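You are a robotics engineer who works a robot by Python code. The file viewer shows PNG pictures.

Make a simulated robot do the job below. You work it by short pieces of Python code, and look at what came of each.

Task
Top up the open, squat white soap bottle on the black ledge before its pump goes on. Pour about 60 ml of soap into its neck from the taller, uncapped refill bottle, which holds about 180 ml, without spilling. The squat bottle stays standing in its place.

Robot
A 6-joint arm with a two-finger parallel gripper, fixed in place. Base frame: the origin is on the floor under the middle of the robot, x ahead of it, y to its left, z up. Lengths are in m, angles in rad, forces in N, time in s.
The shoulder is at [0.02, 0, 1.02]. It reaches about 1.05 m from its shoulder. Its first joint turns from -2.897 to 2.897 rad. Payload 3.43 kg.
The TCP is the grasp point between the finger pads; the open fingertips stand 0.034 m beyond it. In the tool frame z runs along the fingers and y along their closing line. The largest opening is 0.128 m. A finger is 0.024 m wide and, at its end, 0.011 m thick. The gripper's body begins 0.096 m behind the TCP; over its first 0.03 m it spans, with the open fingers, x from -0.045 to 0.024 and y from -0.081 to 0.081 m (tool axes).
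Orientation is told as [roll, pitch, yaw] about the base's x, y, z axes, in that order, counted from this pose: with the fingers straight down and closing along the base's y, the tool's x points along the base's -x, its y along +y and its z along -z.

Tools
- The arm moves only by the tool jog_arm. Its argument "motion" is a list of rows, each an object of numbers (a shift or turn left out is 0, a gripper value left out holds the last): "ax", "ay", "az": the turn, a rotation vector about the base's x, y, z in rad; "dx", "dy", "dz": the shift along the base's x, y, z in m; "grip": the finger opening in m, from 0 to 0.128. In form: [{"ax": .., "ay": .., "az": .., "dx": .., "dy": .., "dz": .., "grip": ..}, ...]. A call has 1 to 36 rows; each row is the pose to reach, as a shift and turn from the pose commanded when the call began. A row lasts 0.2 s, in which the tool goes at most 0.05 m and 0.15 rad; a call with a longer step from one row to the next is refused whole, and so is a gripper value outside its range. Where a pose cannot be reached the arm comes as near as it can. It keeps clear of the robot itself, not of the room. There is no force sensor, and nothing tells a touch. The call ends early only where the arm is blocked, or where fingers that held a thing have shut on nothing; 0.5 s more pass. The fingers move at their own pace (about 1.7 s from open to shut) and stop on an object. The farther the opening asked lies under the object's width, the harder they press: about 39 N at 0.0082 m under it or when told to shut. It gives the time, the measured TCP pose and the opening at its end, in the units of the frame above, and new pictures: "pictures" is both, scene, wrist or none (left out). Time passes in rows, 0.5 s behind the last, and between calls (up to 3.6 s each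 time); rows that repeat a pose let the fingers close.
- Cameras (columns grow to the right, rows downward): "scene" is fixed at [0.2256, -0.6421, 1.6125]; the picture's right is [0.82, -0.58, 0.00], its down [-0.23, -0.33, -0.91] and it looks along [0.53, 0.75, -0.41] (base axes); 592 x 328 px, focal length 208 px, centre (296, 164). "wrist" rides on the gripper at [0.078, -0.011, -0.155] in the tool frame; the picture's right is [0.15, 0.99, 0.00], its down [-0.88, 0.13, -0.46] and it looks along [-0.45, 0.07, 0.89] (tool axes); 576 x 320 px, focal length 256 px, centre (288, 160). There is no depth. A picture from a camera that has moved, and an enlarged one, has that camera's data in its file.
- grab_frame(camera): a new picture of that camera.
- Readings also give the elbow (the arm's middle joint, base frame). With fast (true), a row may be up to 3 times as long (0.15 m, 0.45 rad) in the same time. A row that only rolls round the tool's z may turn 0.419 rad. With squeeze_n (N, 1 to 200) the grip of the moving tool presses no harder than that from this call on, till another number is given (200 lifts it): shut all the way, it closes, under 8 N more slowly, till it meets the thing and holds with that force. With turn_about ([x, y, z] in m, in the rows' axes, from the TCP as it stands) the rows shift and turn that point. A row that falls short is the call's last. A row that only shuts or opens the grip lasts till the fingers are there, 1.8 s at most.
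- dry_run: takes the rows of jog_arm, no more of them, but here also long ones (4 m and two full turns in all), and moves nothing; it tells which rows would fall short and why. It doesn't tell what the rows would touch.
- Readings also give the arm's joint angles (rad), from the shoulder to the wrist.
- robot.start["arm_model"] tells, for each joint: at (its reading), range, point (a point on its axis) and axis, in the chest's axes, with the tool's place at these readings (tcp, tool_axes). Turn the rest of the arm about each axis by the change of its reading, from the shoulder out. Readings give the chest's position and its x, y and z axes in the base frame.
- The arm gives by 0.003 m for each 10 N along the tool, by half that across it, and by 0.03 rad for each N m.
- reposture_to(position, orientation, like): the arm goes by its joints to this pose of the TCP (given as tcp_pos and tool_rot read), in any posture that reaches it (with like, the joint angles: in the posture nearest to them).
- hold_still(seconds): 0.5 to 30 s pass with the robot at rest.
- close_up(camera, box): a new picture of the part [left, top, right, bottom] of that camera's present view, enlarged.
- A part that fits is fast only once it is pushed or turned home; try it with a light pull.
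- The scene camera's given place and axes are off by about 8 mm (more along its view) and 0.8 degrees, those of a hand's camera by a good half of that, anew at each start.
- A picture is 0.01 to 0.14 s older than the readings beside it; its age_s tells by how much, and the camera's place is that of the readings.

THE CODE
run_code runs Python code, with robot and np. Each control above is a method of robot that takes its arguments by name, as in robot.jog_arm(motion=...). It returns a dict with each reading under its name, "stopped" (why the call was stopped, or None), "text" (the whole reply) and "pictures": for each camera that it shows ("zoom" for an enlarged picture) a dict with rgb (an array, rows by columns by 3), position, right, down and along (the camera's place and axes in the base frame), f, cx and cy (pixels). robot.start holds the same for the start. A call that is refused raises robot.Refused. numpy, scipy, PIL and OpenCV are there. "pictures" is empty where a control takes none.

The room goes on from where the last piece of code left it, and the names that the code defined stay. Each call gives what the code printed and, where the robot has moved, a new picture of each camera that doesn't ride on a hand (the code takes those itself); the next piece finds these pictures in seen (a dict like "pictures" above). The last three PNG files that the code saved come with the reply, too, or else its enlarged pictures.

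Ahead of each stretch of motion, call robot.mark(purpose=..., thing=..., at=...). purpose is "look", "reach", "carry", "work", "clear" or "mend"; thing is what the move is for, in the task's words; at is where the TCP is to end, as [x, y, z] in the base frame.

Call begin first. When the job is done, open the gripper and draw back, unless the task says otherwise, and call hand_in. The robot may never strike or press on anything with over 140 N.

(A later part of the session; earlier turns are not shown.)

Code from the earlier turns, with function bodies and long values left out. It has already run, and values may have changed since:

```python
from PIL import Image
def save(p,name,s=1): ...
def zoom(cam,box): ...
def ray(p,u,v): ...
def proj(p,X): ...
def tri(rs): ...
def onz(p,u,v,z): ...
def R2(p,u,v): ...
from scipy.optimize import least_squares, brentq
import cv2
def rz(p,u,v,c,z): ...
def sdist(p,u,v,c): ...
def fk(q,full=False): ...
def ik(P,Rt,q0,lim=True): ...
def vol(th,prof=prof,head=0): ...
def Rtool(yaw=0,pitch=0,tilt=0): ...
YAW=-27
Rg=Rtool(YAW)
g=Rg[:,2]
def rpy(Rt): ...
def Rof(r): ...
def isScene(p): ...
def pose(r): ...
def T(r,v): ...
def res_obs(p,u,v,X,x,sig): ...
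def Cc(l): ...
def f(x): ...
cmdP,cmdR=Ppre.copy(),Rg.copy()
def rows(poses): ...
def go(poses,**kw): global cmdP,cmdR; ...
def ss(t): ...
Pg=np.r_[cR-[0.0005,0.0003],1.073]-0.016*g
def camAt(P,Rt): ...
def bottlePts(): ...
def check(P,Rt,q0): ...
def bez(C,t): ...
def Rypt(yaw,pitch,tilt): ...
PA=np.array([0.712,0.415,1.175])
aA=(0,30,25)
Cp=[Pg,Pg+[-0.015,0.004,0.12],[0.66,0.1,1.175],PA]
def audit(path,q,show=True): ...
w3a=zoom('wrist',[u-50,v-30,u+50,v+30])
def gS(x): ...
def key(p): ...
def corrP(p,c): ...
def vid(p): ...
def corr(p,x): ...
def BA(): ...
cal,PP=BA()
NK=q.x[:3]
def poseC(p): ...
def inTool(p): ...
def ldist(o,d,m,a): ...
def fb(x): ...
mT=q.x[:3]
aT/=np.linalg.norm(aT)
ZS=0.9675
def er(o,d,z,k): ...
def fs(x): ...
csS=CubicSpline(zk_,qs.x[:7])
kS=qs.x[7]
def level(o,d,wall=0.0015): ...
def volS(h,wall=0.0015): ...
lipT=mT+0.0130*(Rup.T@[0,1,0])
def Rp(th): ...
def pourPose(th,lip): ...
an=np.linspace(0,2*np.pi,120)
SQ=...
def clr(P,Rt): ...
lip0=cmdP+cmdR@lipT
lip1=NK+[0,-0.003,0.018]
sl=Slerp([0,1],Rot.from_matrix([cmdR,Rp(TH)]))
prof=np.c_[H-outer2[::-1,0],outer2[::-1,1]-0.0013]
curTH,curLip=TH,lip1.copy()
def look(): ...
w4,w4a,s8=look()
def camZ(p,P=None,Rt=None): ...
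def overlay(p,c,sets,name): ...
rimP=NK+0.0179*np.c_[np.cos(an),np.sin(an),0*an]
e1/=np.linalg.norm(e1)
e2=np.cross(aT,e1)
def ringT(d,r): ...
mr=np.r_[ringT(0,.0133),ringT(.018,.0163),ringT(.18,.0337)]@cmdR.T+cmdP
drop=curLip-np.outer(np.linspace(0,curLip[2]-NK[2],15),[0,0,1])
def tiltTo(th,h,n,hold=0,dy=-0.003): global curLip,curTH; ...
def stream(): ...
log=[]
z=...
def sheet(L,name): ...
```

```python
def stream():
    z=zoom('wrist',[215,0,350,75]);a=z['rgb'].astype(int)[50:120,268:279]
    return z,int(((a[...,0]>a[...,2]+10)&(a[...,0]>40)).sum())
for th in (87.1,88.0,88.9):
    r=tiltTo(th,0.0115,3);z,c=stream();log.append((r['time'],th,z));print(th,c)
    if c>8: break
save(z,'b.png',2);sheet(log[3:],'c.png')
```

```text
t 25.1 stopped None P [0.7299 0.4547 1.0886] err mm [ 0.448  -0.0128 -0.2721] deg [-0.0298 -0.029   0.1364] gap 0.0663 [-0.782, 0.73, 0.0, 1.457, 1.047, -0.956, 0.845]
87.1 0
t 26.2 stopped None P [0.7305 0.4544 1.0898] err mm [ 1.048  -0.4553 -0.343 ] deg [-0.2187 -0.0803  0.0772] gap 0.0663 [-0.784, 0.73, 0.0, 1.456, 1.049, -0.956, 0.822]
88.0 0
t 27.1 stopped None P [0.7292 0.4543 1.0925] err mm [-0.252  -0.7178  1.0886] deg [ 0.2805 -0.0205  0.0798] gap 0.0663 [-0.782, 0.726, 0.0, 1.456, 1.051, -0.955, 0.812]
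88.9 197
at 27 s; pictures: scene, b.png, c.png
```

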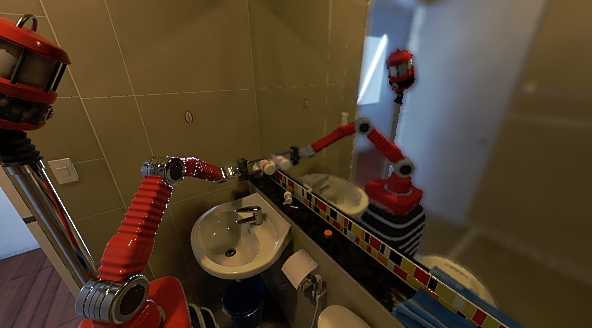

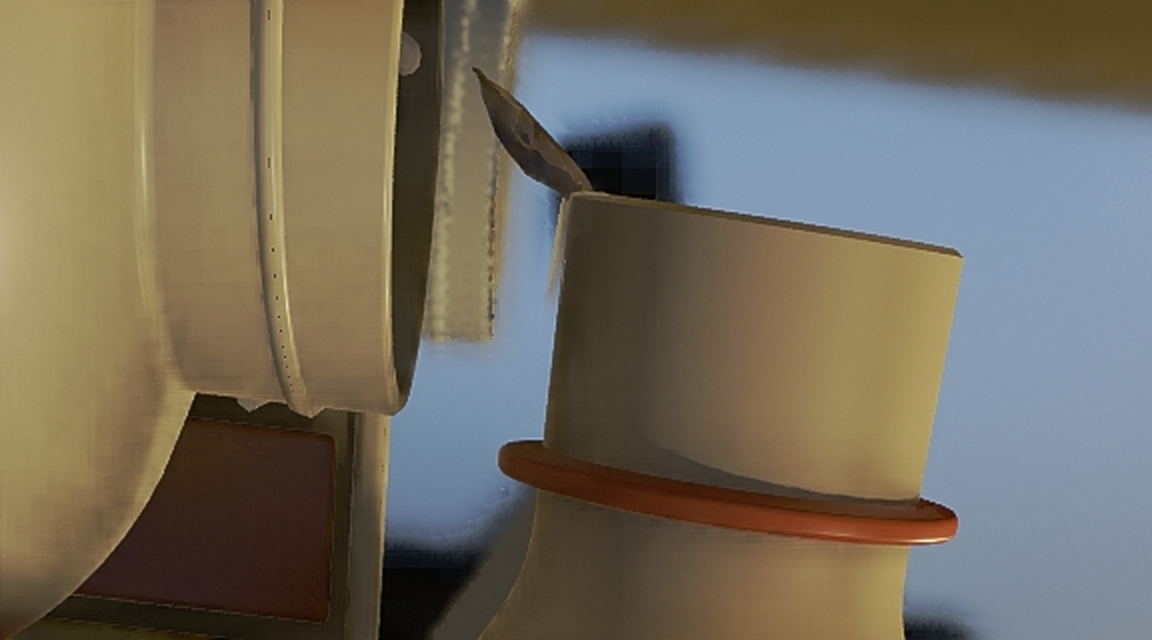

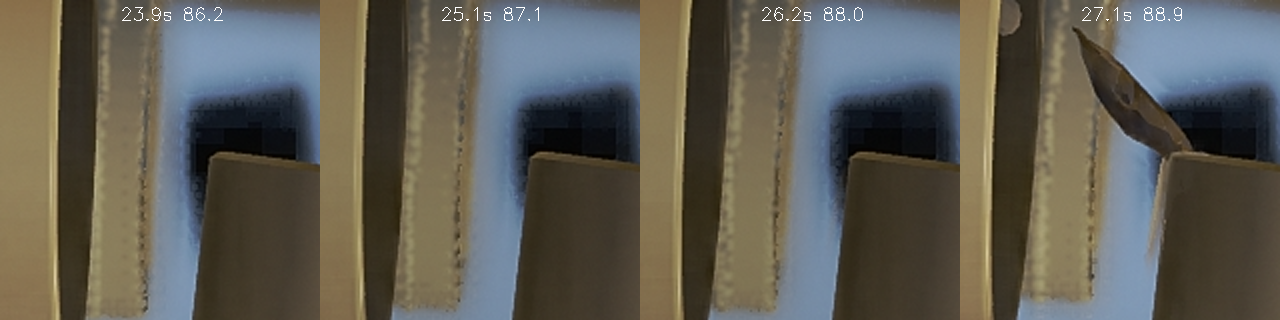

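```python
z,c=stream();print(c);save(z,'b.png',2)
cz=camZ(z)
def onx(c,u,v,x): o,d=R2(c,u,v);return o+d*(x-o[0])/d[0]
for n,(u,v) in dict(lip=(572,193),tip=(474,68),drop=(410,53),rimnear=(400,415),film=(548,295)).items(): print(n,(onx(cz,u,v,curLip[0])-NK)*1000)
w5=robot.grab_frame(camera='wrist');print(w5.get('time'));w5=w5['pictures']['wrist'];save(w5,'a.png',2)
for t,th,z_ in log: 
    a=poseC(z_)[1]@aT;print(t,th,np.degrees(np.arccos(a[2])))
```

```text
1
lip [-1.5    -3.1971 11.3217]
tip [-1.5     3.193   4.2702]
drop [-1.5     3.5595  0.0839]
rimnear [ -1.5    -18.0233   0.8698]
film [-1.5    -9.4299 10.3311]
None
20.3 79 78.89675161977065
21.1 82 81.99396074793222
22.3 85 84.96132540522225
23.9 86.2 86.37861826606672
25.1 87.1 87.13802351025407
26.2 88.0 88.19541172521811
27.1 88.9 88.74266107081334
at 31 s; pictures: b.png, a.png
```

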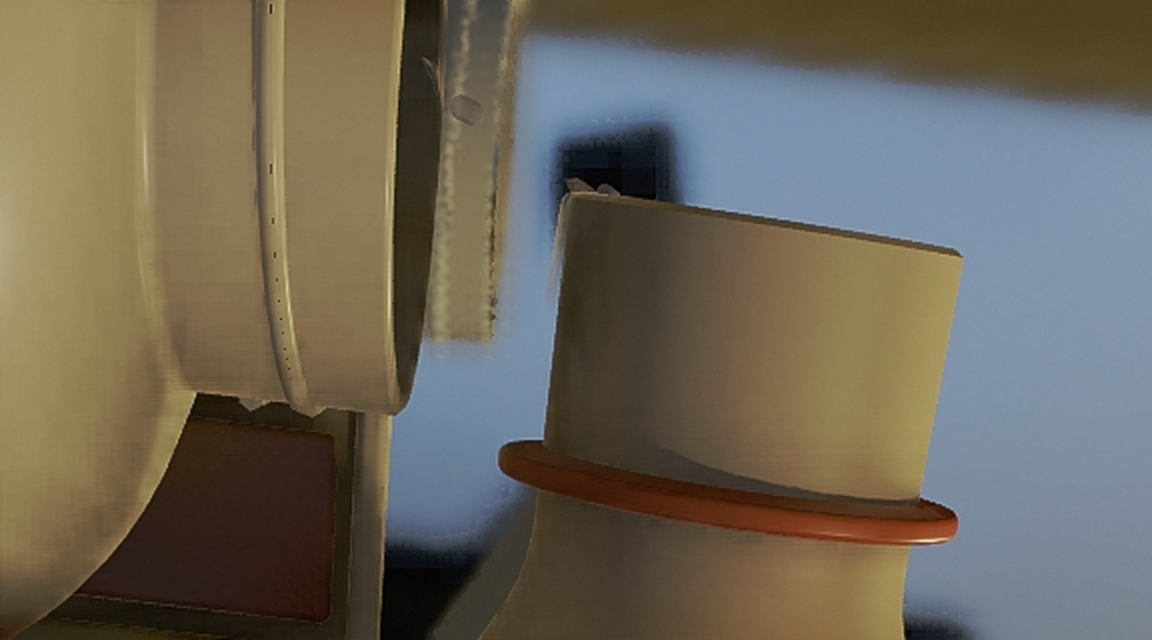

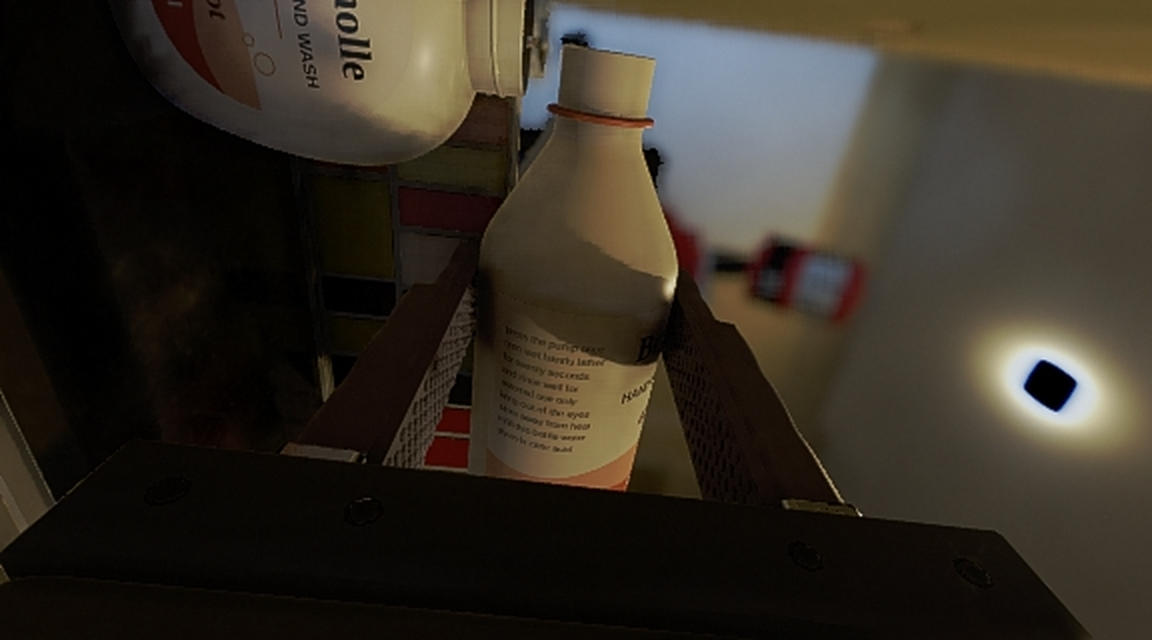

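```python
for on in (88.1,88.4,88.7):
    h=brentq(lambda h:vol(on,prof,h)-180,-0.01,0.01);print(on,h,[round(180-vol(t,prof,h)) for t in (88.9,90,91,91.5,92,92.5)])
n0=len(log)
for th in (90.0,91.0,92.0):
    r=tiltTo(th,0.0105,6,dy=-0.005);z,c=stream();log.append((r['time'],th,z));print(th,c,np.degrees(np.arccos((poseC(z)[1]@aT)[2])))
def sheet(L,name):
    ims=[]
    for t,th,z in L:
        im=cv2.resize(z['rgb'][0:220,180:340].astype(np.uint8),None,fx=2,fy=2,interpolation=cv2.INTER_CUBIC)
        cv2.putText(im,'%.1fs %.1f'%(t,th),(180,20),0,0.6,(255,255,255),1);ims.append(im)
    while len(ims)%4: ims.append(ims[0]*0)
    Image.fromarray(np.vstack([np.hstack(ims[i:i+4]) for i in range(0,len(ims),4)])).save(name)
save(z,'b.png',2);sheet(log[n0:],'c.png')
```

```text
88.1 0.002910158927137011 [14, 33, 50, 58, 66, 74]
88.4 0.003455322136784613 [9, 28, 45, 53, 61, 70]
88.7 0.003998813711146466 [4, 23, 40, 48, 56, 65]
t 36.0 stopped None P [0.7294 0.4535 1.0918] err mm [-0.052   0.2565 -0.158 ] deg [ 0.1768 -0.1283  0.1364] gap 0.0663 [-0.78, 0.723, 0.0, 1.461, 1.045, -0.955, 0.796]
90.0 8 89.96692879136566
t 37.3 stopped None P [0.7307 0.4528 1.094 ] err mm [ 1.248  -0.6743  0.64  ] deg [0.0895 0.1642 0.1361] gap 0.0663 [-0.782, 0.723, 0.0, 1.456, 1.054, -0.949, 0.768]
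91.0 37 90.80537055760891
t 38.8 stopped None P [0.7306 0.4534 1.0947] err mm [ 1.148  -0.3296 -0.0577] deg [-0.2294 -0.0579  0.0821] gap 0.0662 [-0.78, 0.721, 0.0, 1.457, 1.049, -0.953, 0.749]
92.0 307 92.28800330371371
at 39 s; pictures: scene, b.png, c.png
```

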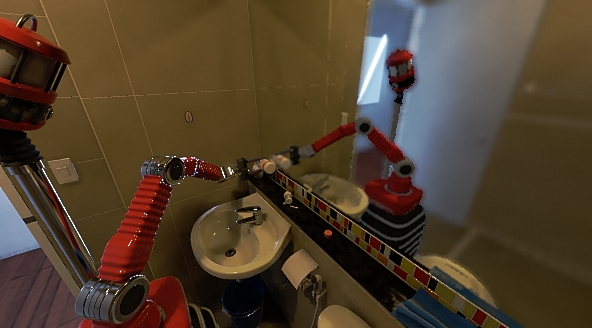

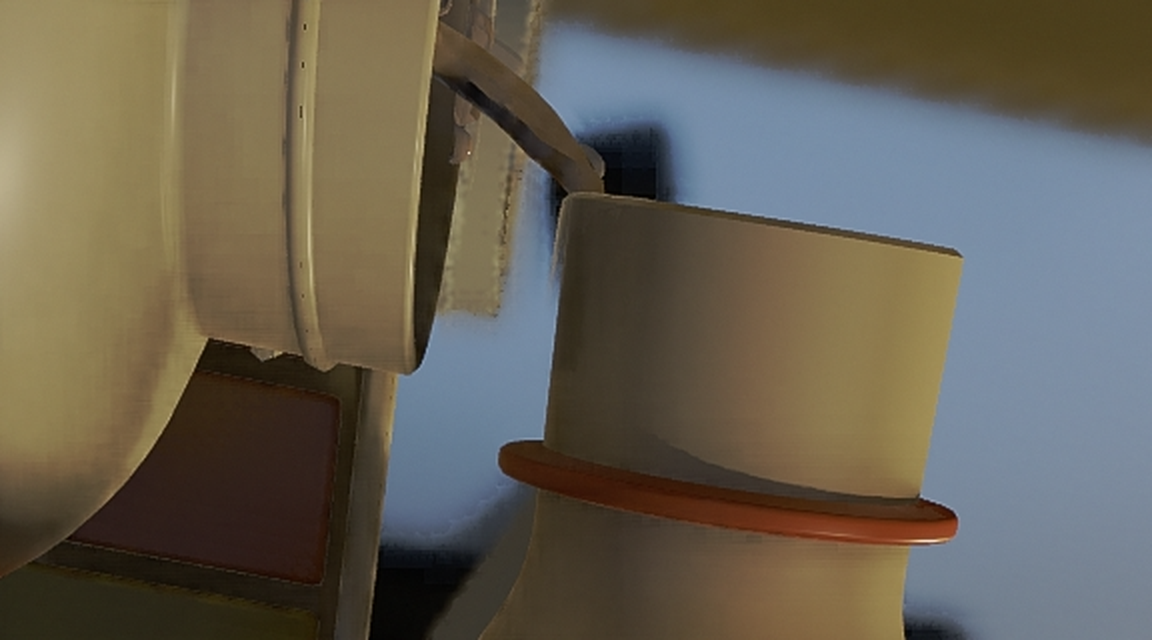

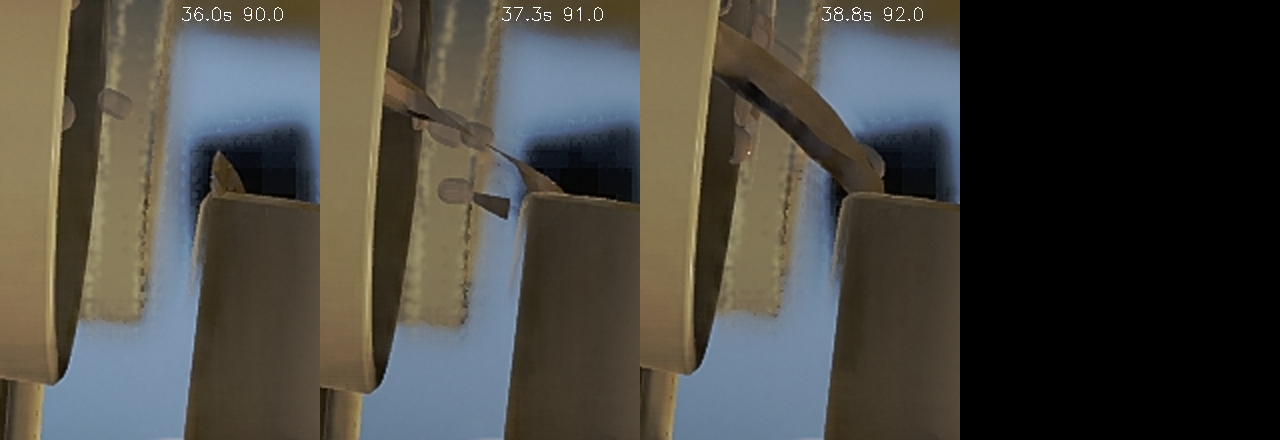

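```python
z,c=stream();print(c);save(z,'b.png',2);log.append((42.4,92,z))
w5=robot.grab_frame(camera='wrist')['pictures']['wrist'];save(w5,'a.png',2)
s9=zoom('scene',[235,148,290,182]);save(s9,'c.png',2)
```

```text
0
at 43 s; pictures: b.png, a.png, c.png
```

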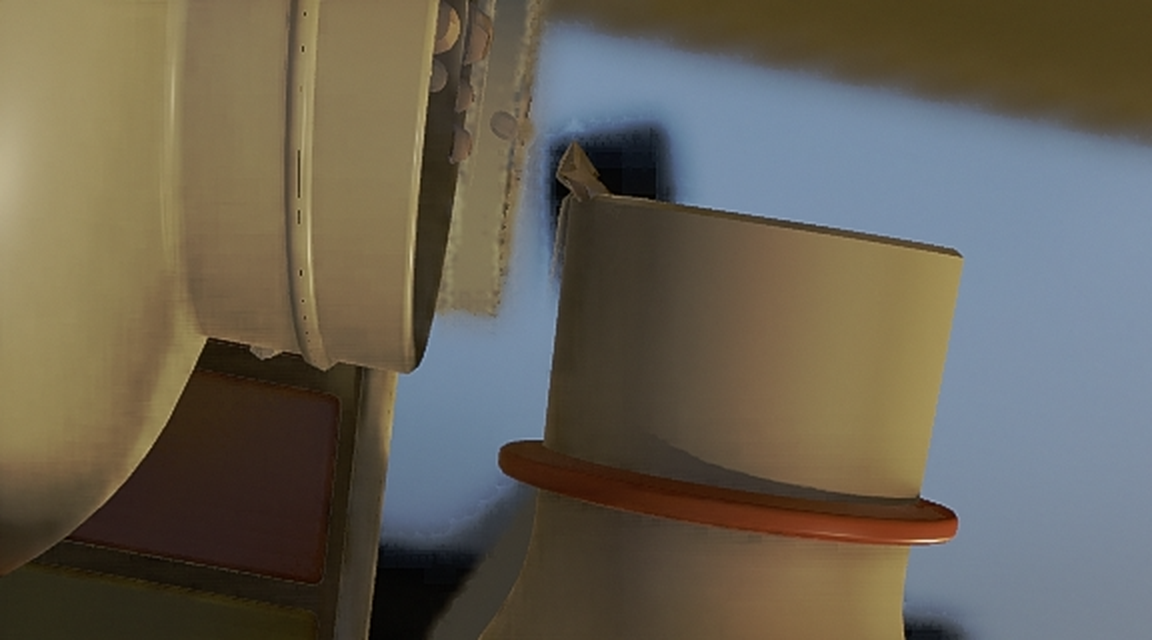

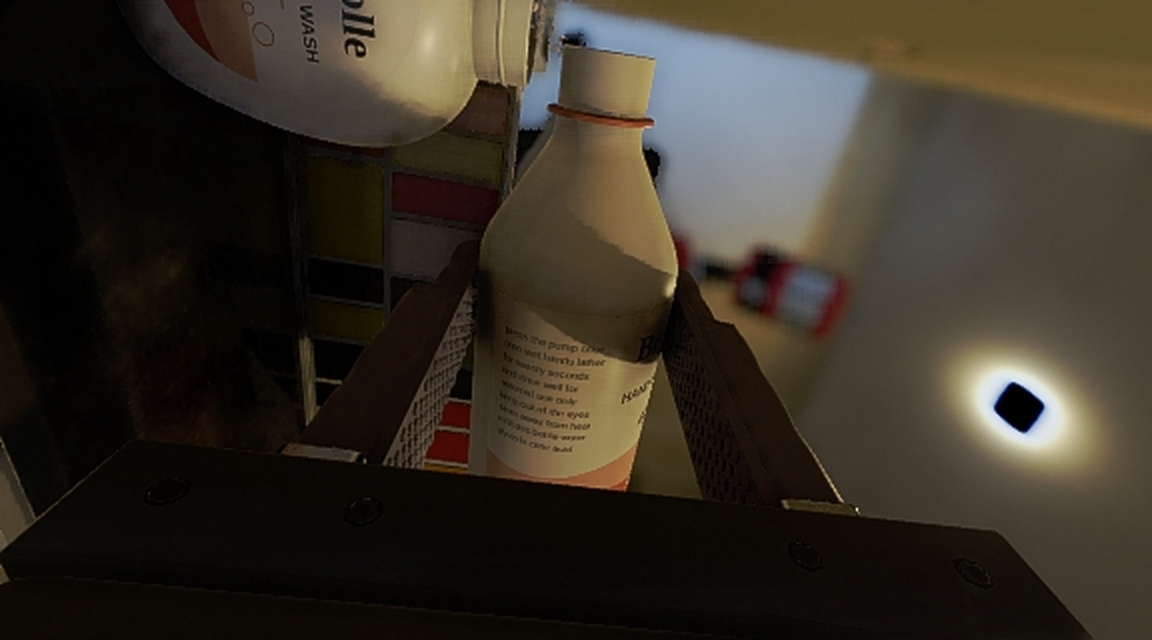

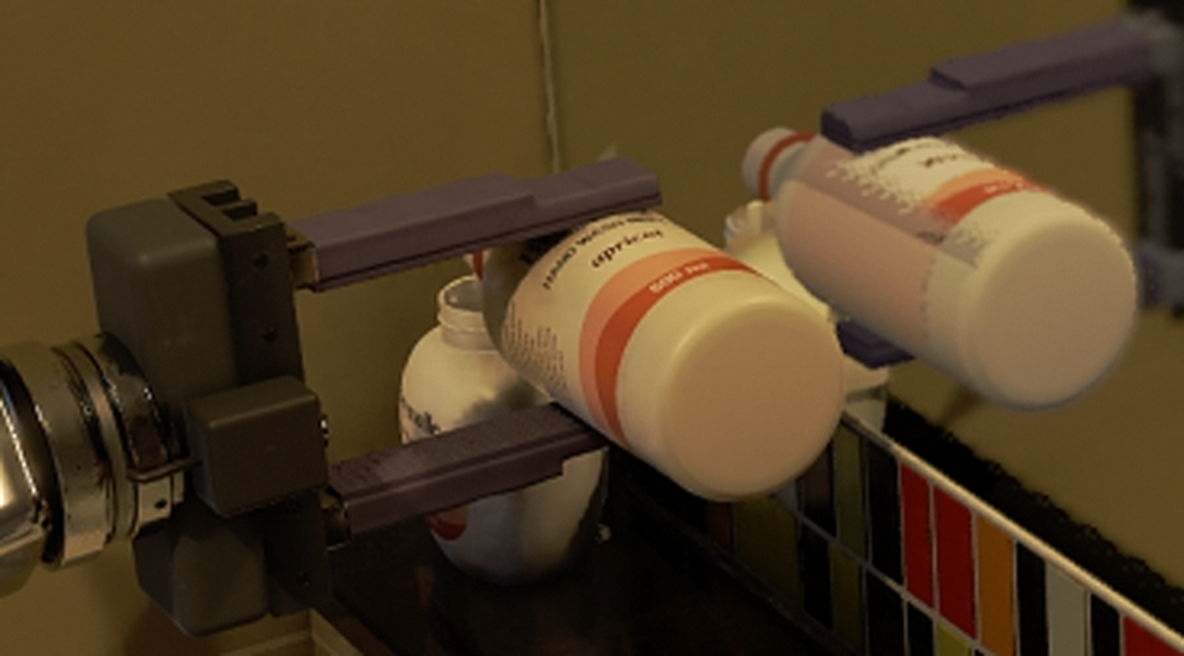

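```python
s10=zoom('scene',[247,158,279,180]);save(s10,'a.png',2)
mr=np.r_[ringT(0,.0133),ringT(.017,.0163),ringT(.18,.0337)]@cmdR.T+cmdP
drop=curLip-np.outer(np.linspace(0,curLip[2]-NK[2],15),[0,0,1])
overlay(s10,corr(s10,cal),[(rimP[::2],(0,255,0)),(mr[::2],(0,255,255)),(drop,(255,0,0))],'b.png')
w5b=zoom('wrist',[40,0,290,140]);a=w5b['rgb'].astype(float)/255
Image.fromarray((a**0.6*255).astype(np.uint8)).resize((1152,640),Image.LANCZOS).save('c.png')
```

```text
at 48 s; pictures: a.png, b.png, c.png
```

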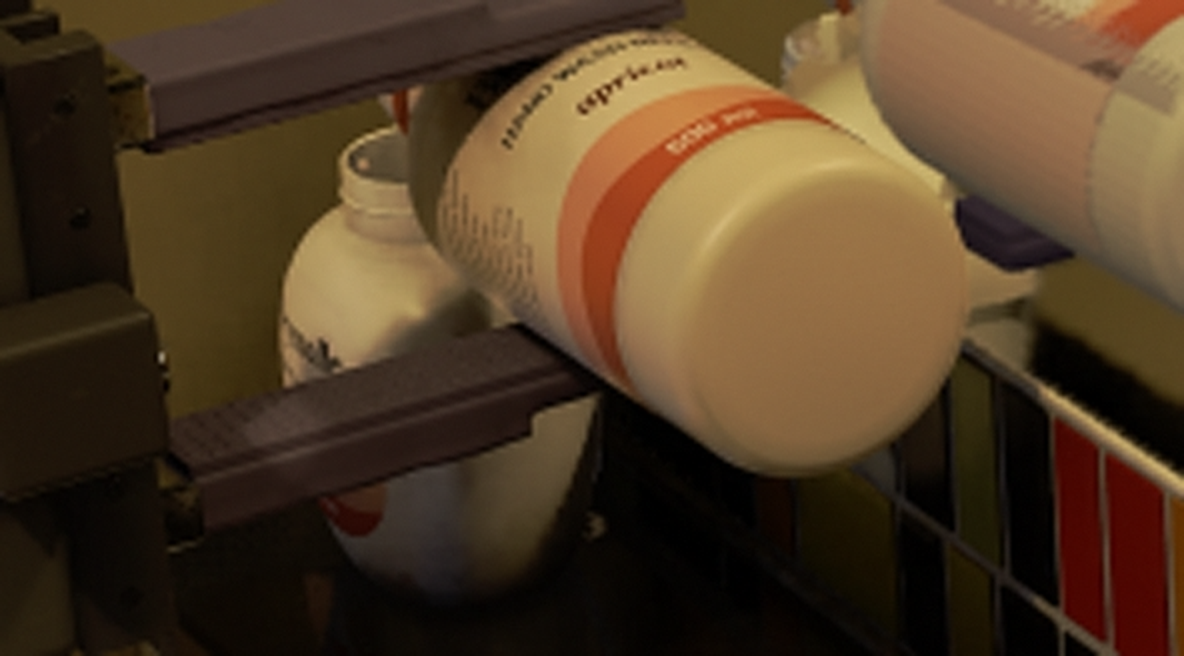

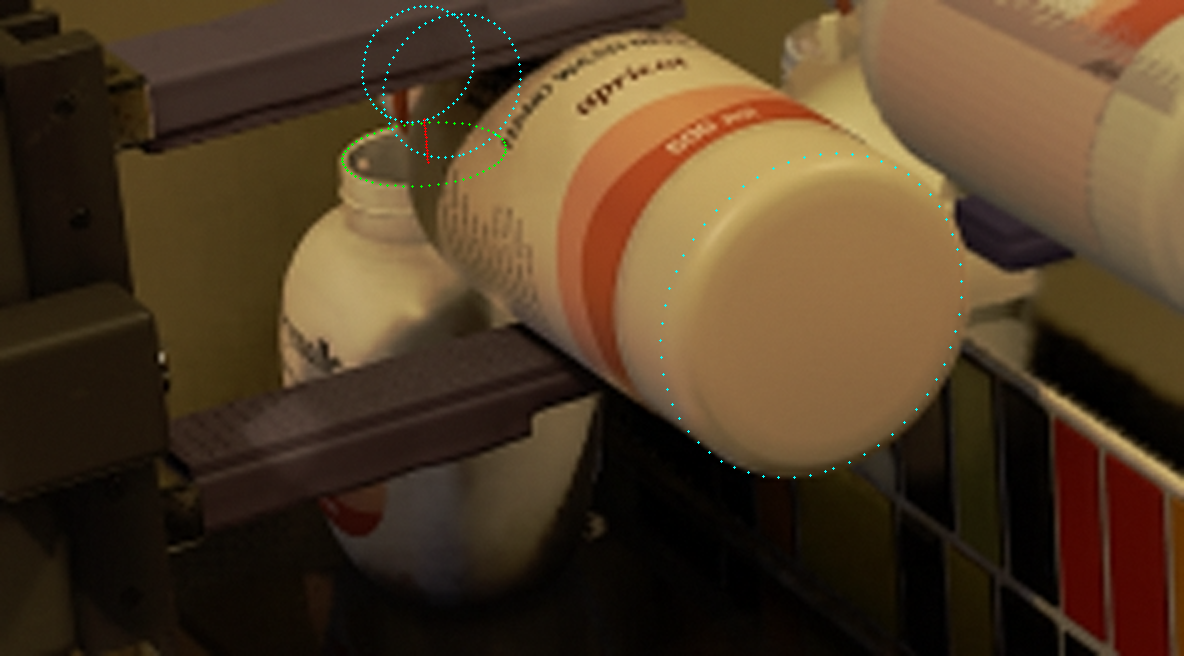

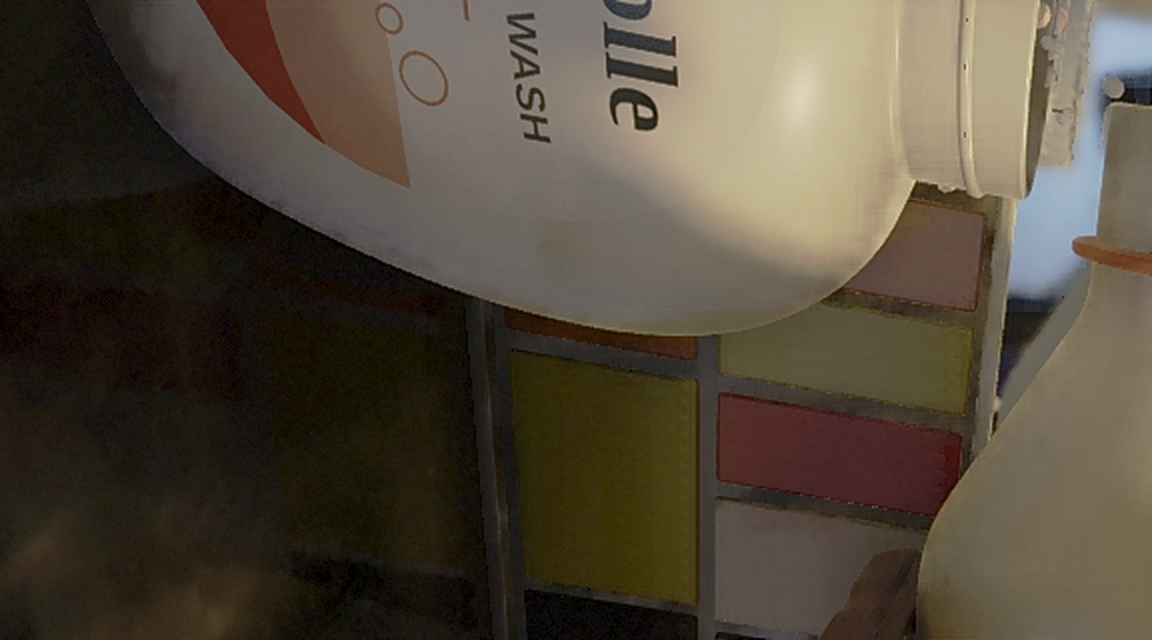

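```python
lipB=NK+[-0.0025,-0.003,0.018]
def outPath():
    ps=[pourPose(curTH+(75-curTH)*t,curLip+(lipB-curLip)*t) for t in (0.15,0.35,0.55,0.72,0.87,1.0)]
    for t in np.linspace(0,1,13)[1:]:
        u=1-(ss(t)+0.4*t*(1-t)**2);Rt=sl(np.clip(u,0,1)).as_matrix();l=bez([lip0,lip1+[0,-0.018,0.06],lipB],u);ps.append((l-Rt@lipT,Rt))
    return ps
ps=outPath();print([round(clr(*p)*1000) for p in ps])
robot.mark(purpose='carry',thing='refill bottle',at=PA.tolist())
r6=go(ps)
w6=robot.grab_frame(camera='wrist')['pictures']['wrist']
u,v=143.82432112061736,127.11713631170201
w6a=zoom('wrist',[u-50,v-30,u+50,v+30]);save(w6a,'b.png',2)
w6b=zoom('wrist',[30,45,240,195]);save(w6b,'a.png',2)
s11=zoom('scene',[247,158,279,180]);save(s11,'c.png',2)
```

```text
[9, 9, 9, 10, 10, 10, 15, 20, 23, 28, 36, 45, 53, 64, 75, 83, 89, 91]
t 51.7 stopped None P [0.713  0.4137 1.1754] err mm [ 1.  -1.3  0.4] deg [-0.1402 -0.0126  0.0916] gap 0.0662 [-0.719, 0.508, 0.0, 1.276, 2.121, -0.733, 0.853]
at 52 s; pictures: scene, b.png, a.png, c.png
```

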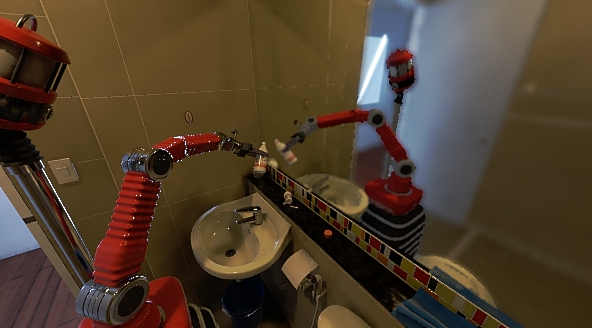

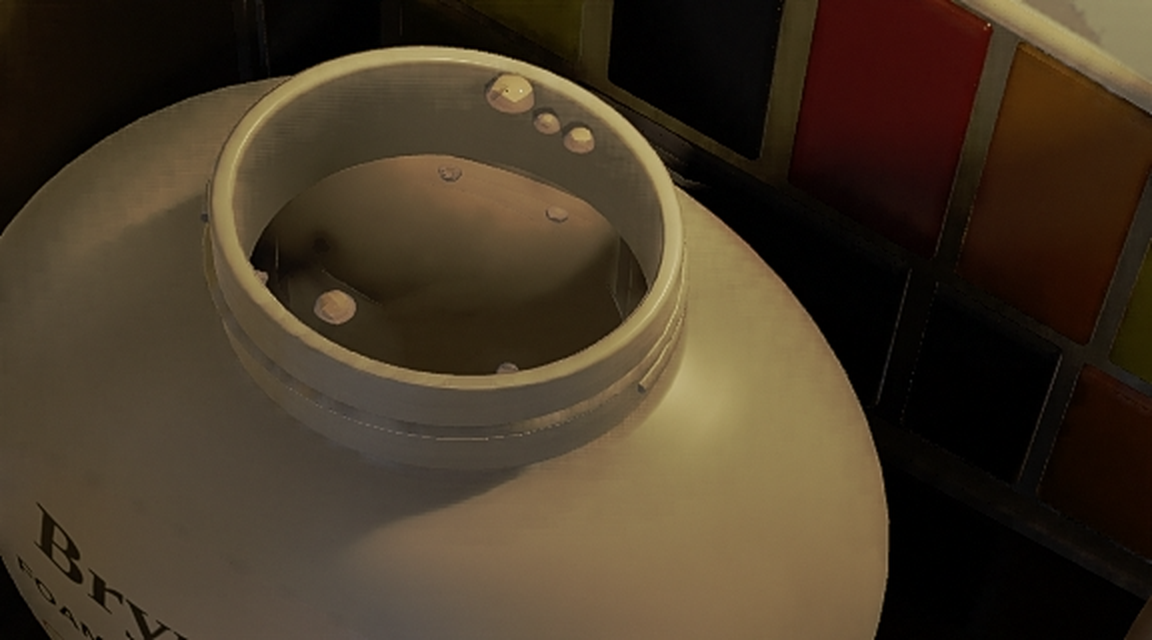

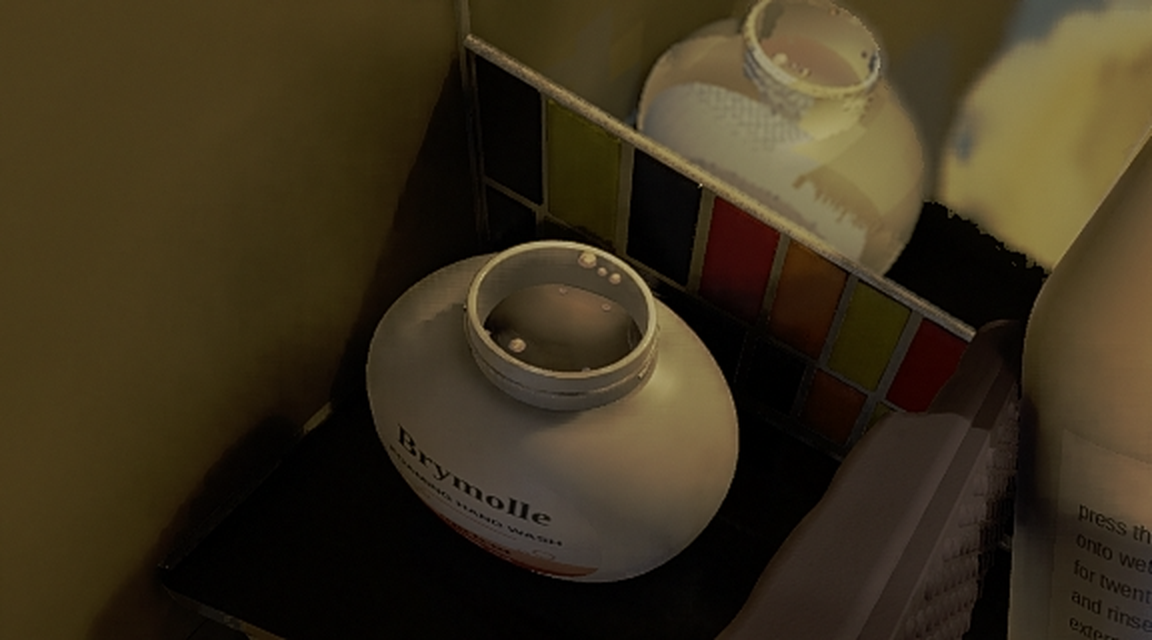

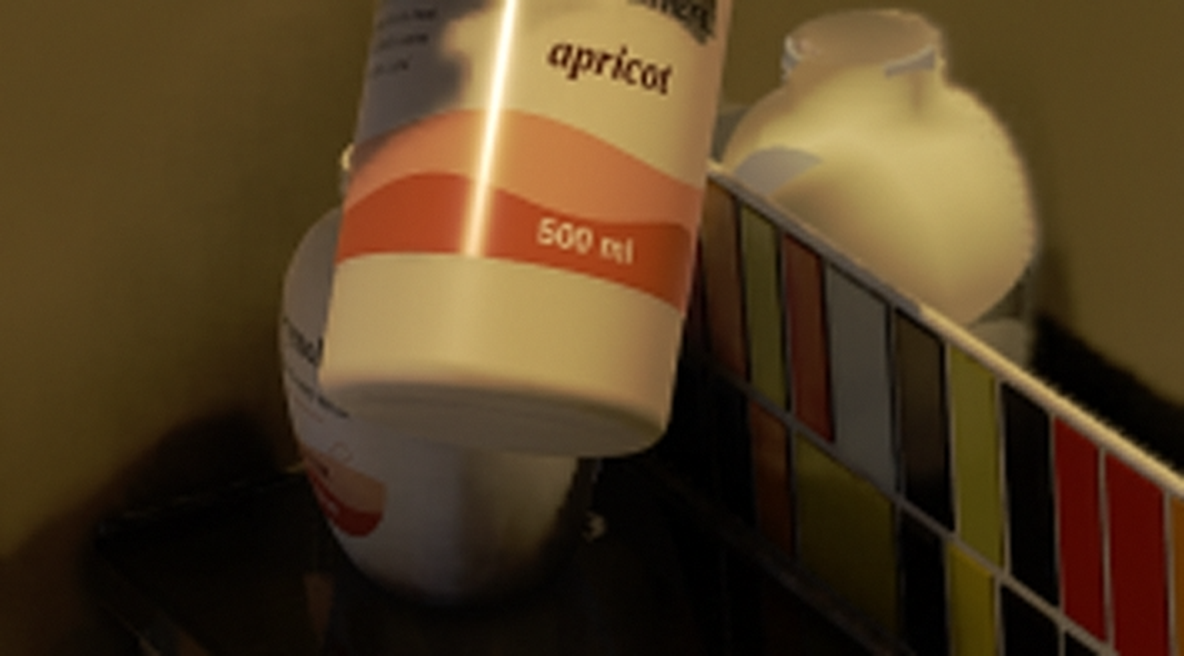

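```python
w6c=zoom('wrist',[108,102,158,132]);a=w6c['rgb'].astype(float)/255
Image.fromarray((np.clip(a*1.6,0,1)**0.8*255).astype(np.uint8)).resize((1152,640),Image.LANCZOS).save('a.png')
c3=corr(w3a,cal)
def lvl(h,wall=0.0015): return np.c_[NK[0]+(kS*csS(h)-wall)*np.cos(an),NK[1]+(csS(h)-wall)*np.sin(an),0*an+ZS+h]
for p,n in ((w3a,'b.png'),(w6a,'c.png')):
    pp=dict(rgb=(np.clip(p['rgb']/255*1.6,0,1)**0.8*255))
    overlay(pp,c3,[(lvl(0.042),(0,255,0)),(lvl(0.0565),(0,255,255))],n)
for u,v in [(470,161),(500,170),(540,182),(580,199)]:
    h=level(*R2(c3,u+2,v+2));print(h,volS(h)-volS(0.0417))
```

```text
0.058300000000000005 68.51250277504246
0.058 67.27945989112033
0.058 67.27945989112033
0.0575 65.22090171238182
at 52 s; pictures: a.png, b.png, c.png
```

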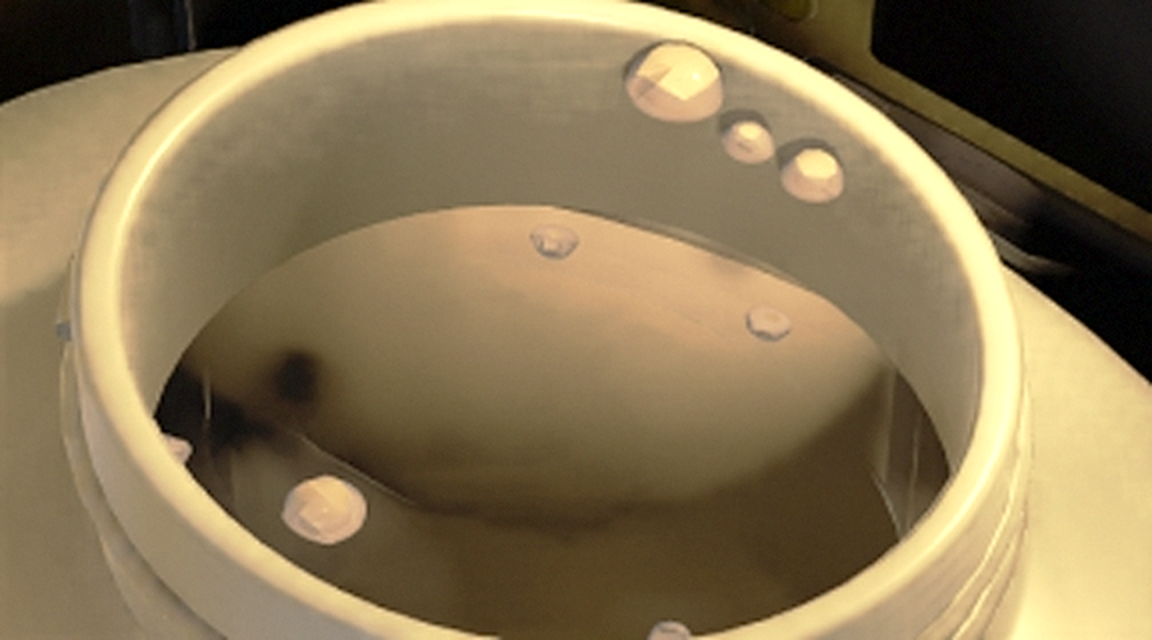

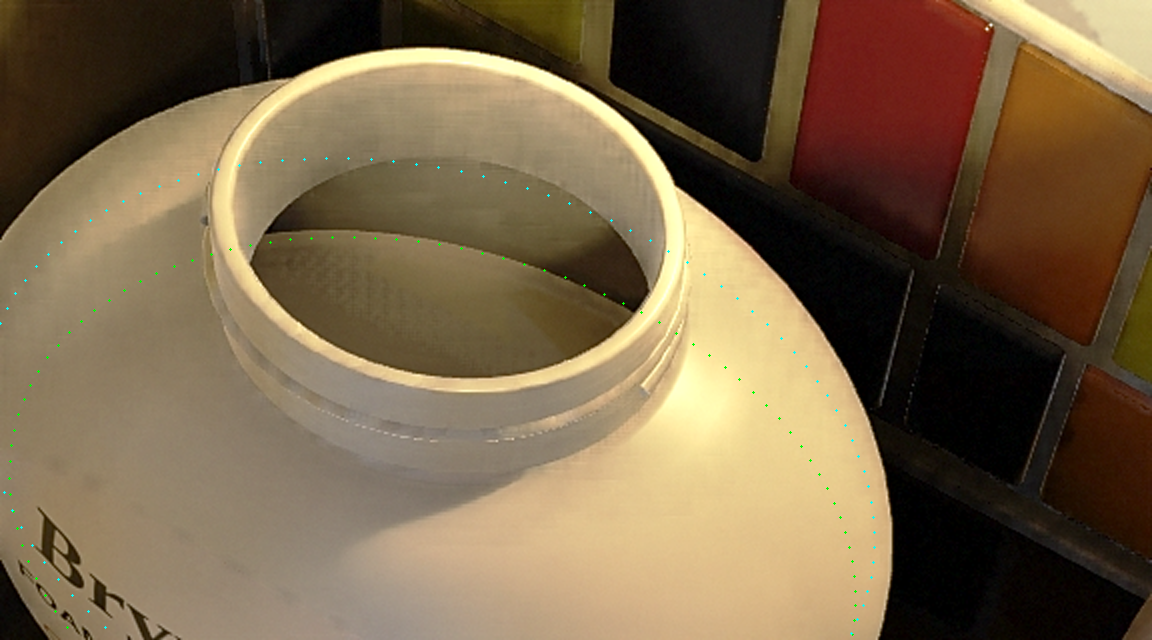

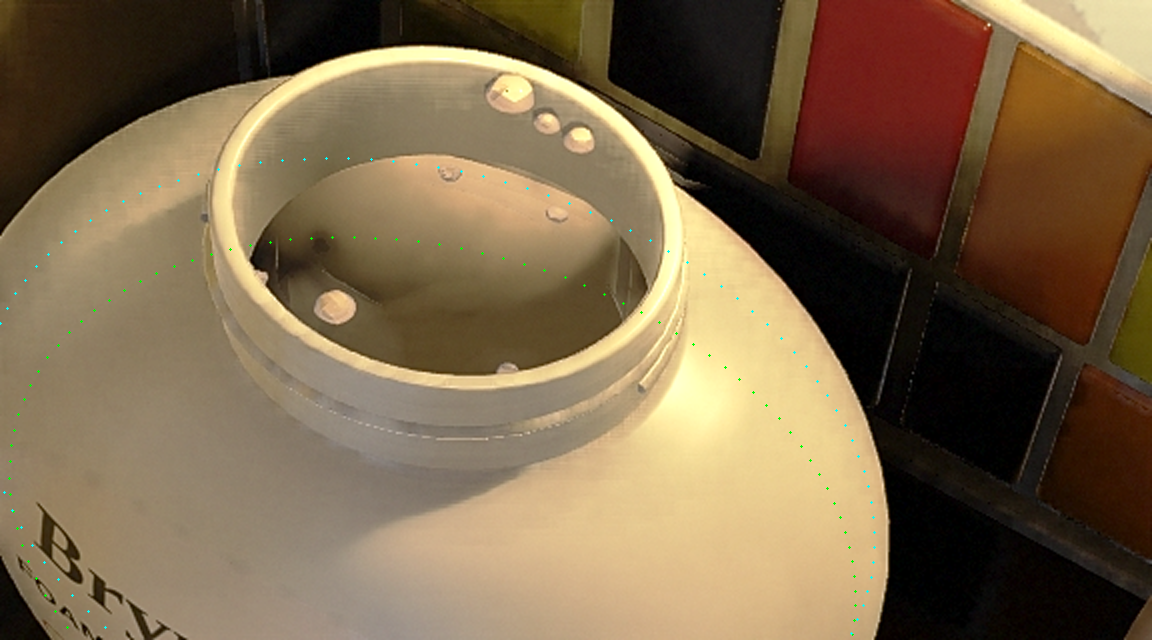

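```python
path=[];N=27
for t in np.linspace(1,0,N+1)[1:]:
    u=ss(t);P=bez(Cp,u);k=max(0,(P[1]-Pg[1])/(PA[1]-Pg[1]))
    path.append((P,Rypt(YAW*(1-k),aA[1]*k**1.5,aA[2]*k**1.5)))
robot.mark(purpose='carry',thing='refill bottle',at=Pg.tolist())
r7=go(path,pictures='wrist')
save(r7['pictures']['wrist'],'a.png',2)
s12=zoom('scene',[300,200,390,256]);save(s12,'b.png',2)
s13=zoom('scene',[238,155,278,183]);save(s13,'c.png',2)
```

```text
t 57.3 stopped None P [ 0.7346 -0.2257  1.0732] err mm [-1.0023  1.3862  0.2   ] deg [0.2037 0.2623 0.0943] gap 0.0662 [0.227, 0.466, 0.0, 1.979, 0.311, -0.894, 2.944]
at 57 s; pictures: scene, a.png, b.png, c.png
```

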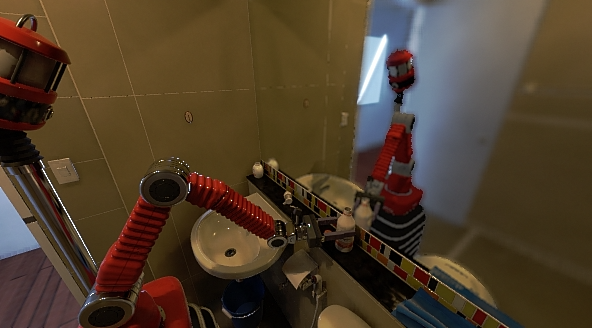

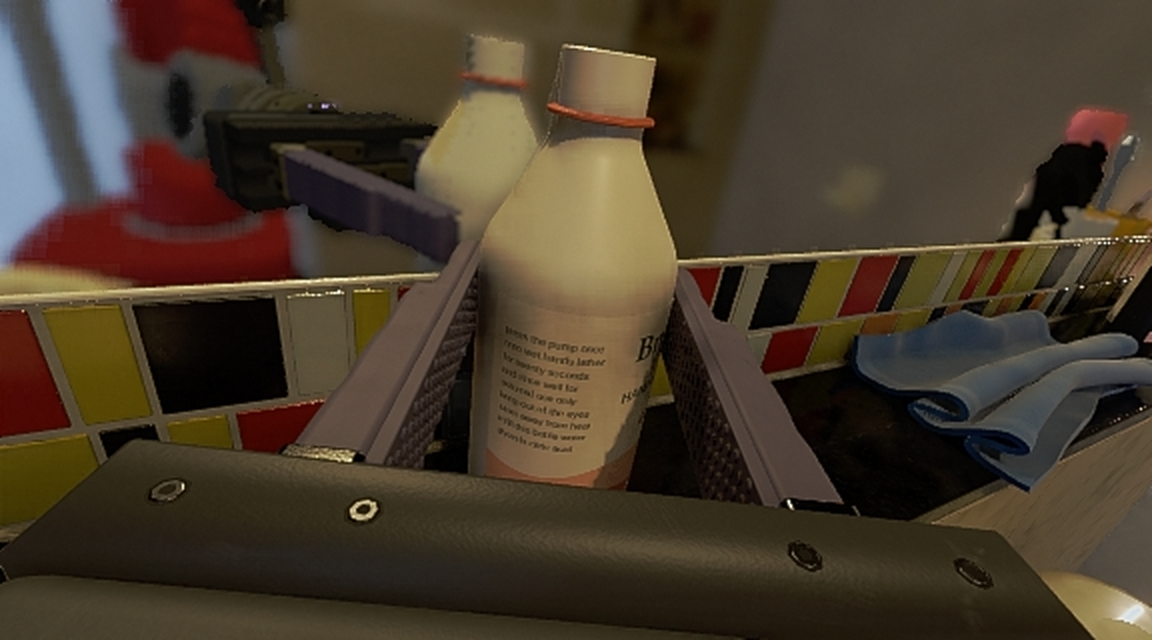

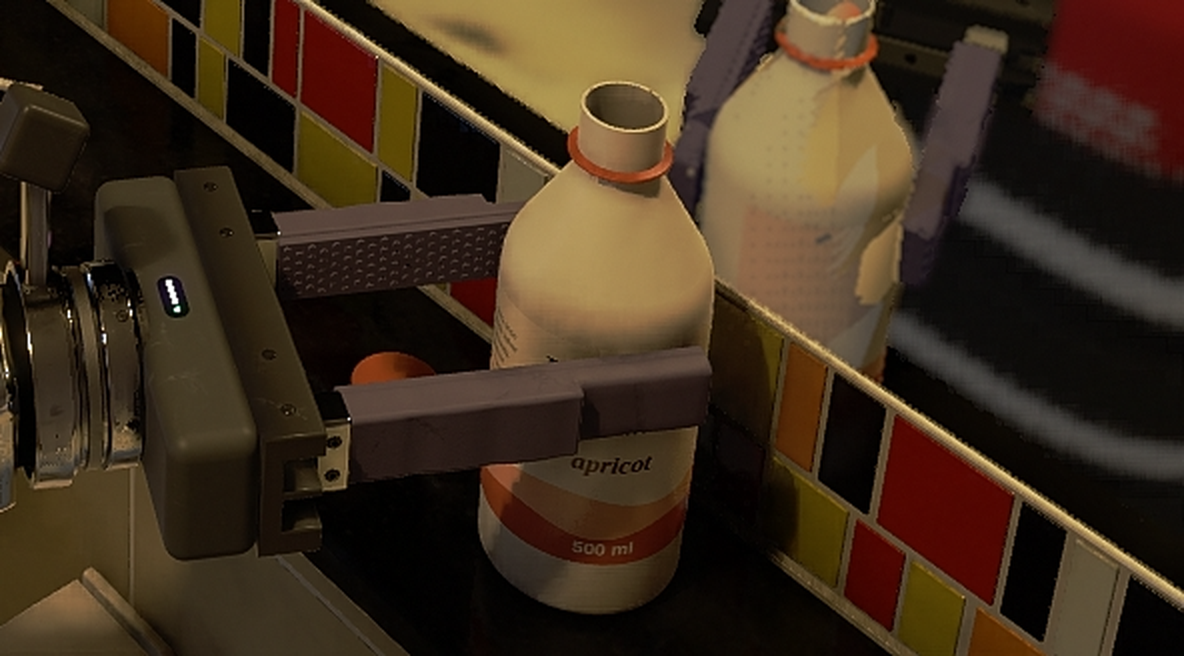

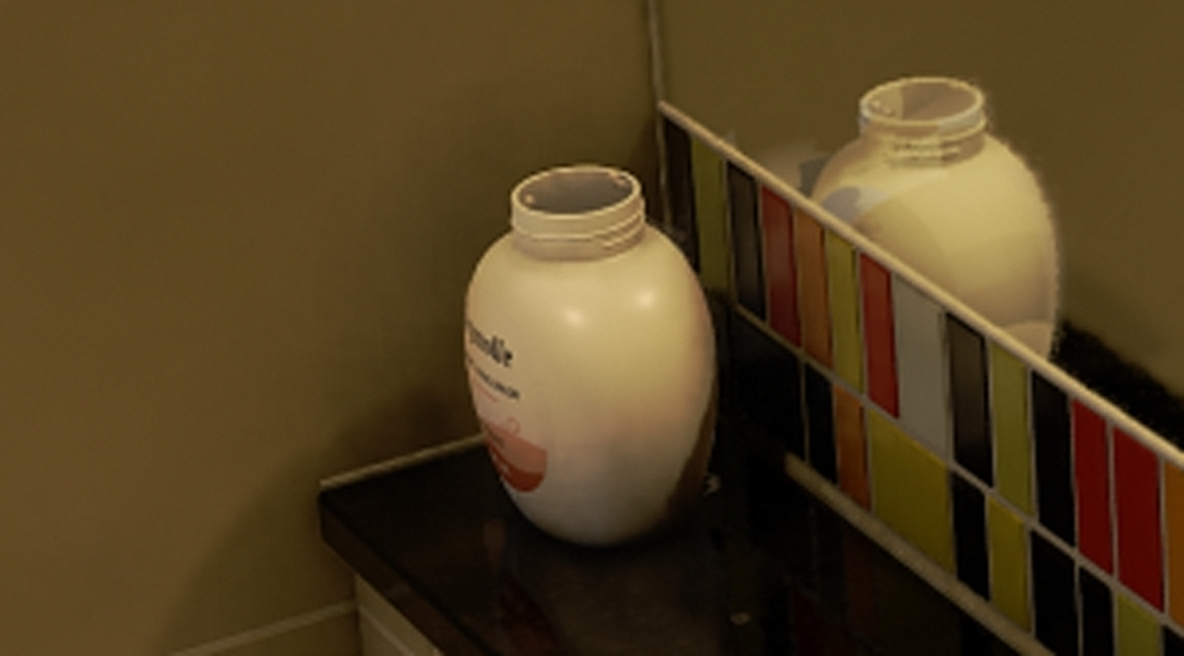

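```python
Pend=Pg-0.14*g+[0,0,0.04]
ps=[(Pg,Rg,0.084)]
for t in np.linspace(0,1,8)[1:]:
    u=ss(t);ps.append((Pg-0.14*g*u+[0,0,0.04*u*u],Rg,0.084 if u<0.3 else 0.128))
d=robot.dry_run(motion=rows(ps))['text'];print(d)
if 'every row' in d:
    robot.mark(purpose='clear',thing='refill bottle',at=Pend.tolist())
    r8=go(ps,pictures='wrist')
    save(r8['pictures']['wrist'],'a.png',2)
    save(zoom('scene',[230,150,400,262]),'b.png',2)
```

```text
every row is in reach
t 59.8 stopped None P [ 0.6081 -0.1649  1.1147] err mm [-2.7613 -1.3725  1.7   ] deg [-0.0639 -0.0806  0.0476] gap 0.128 [0.138, 0.129, 0.0, 2.358, 0.414, -0.96, 2.894]
at 60 s; pictures: scene, a.png, b.png
```

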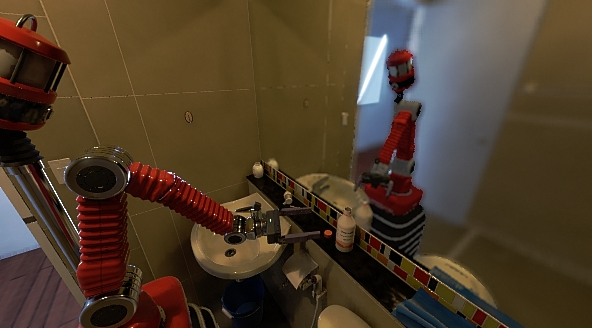

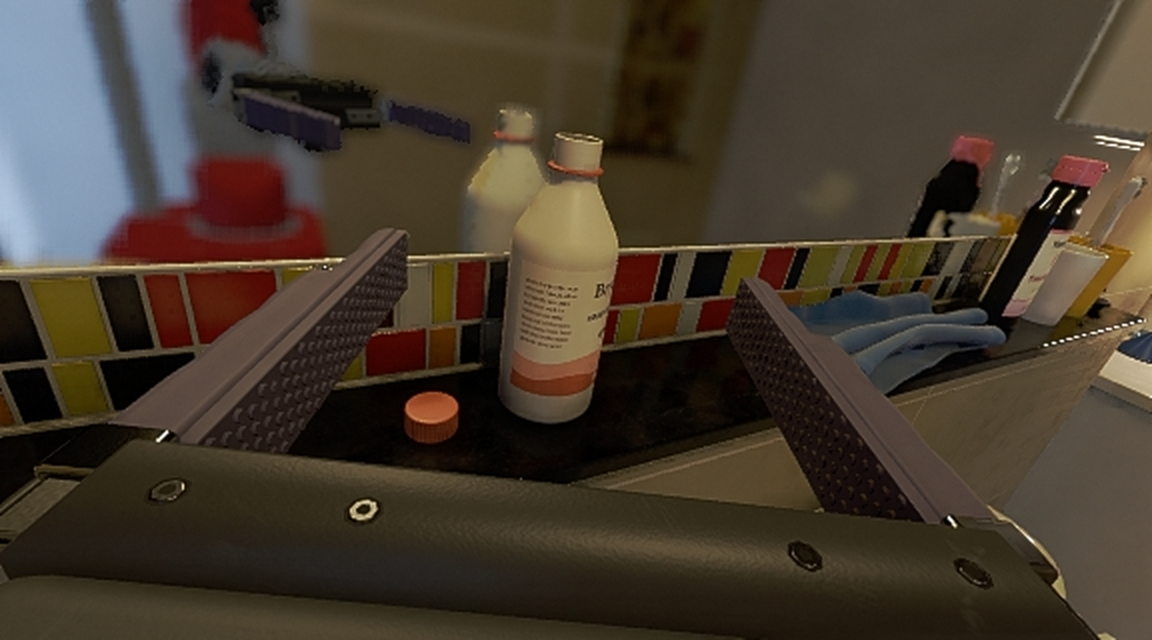

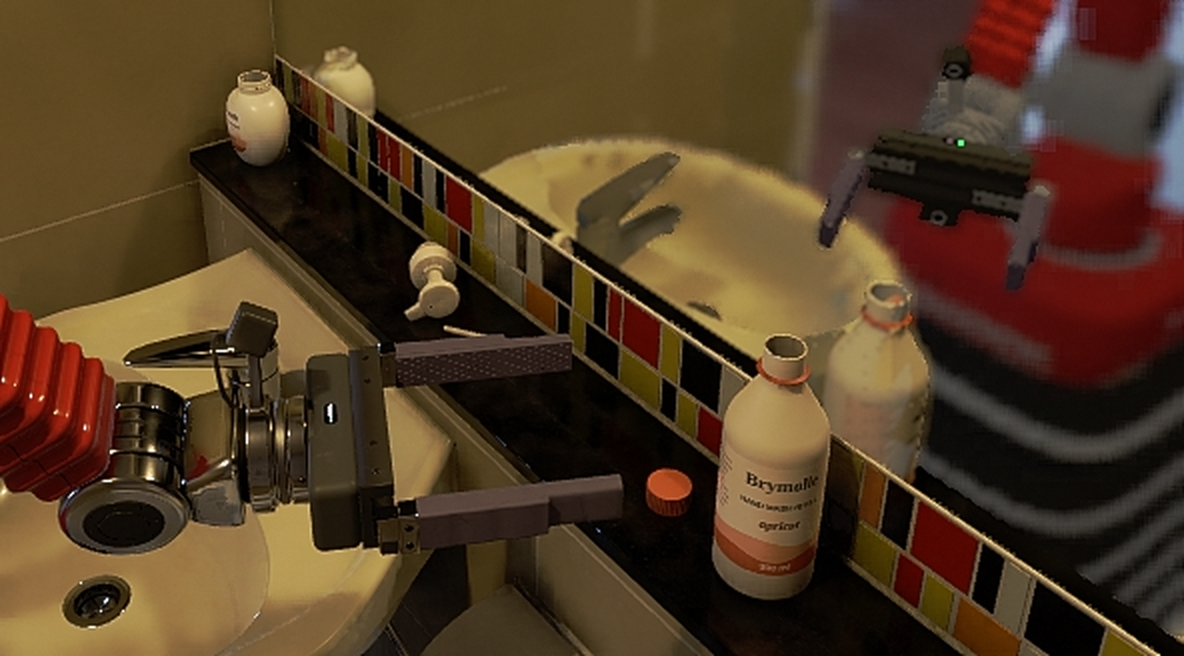

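Request:
hand_in()

```text
Handed in.
```

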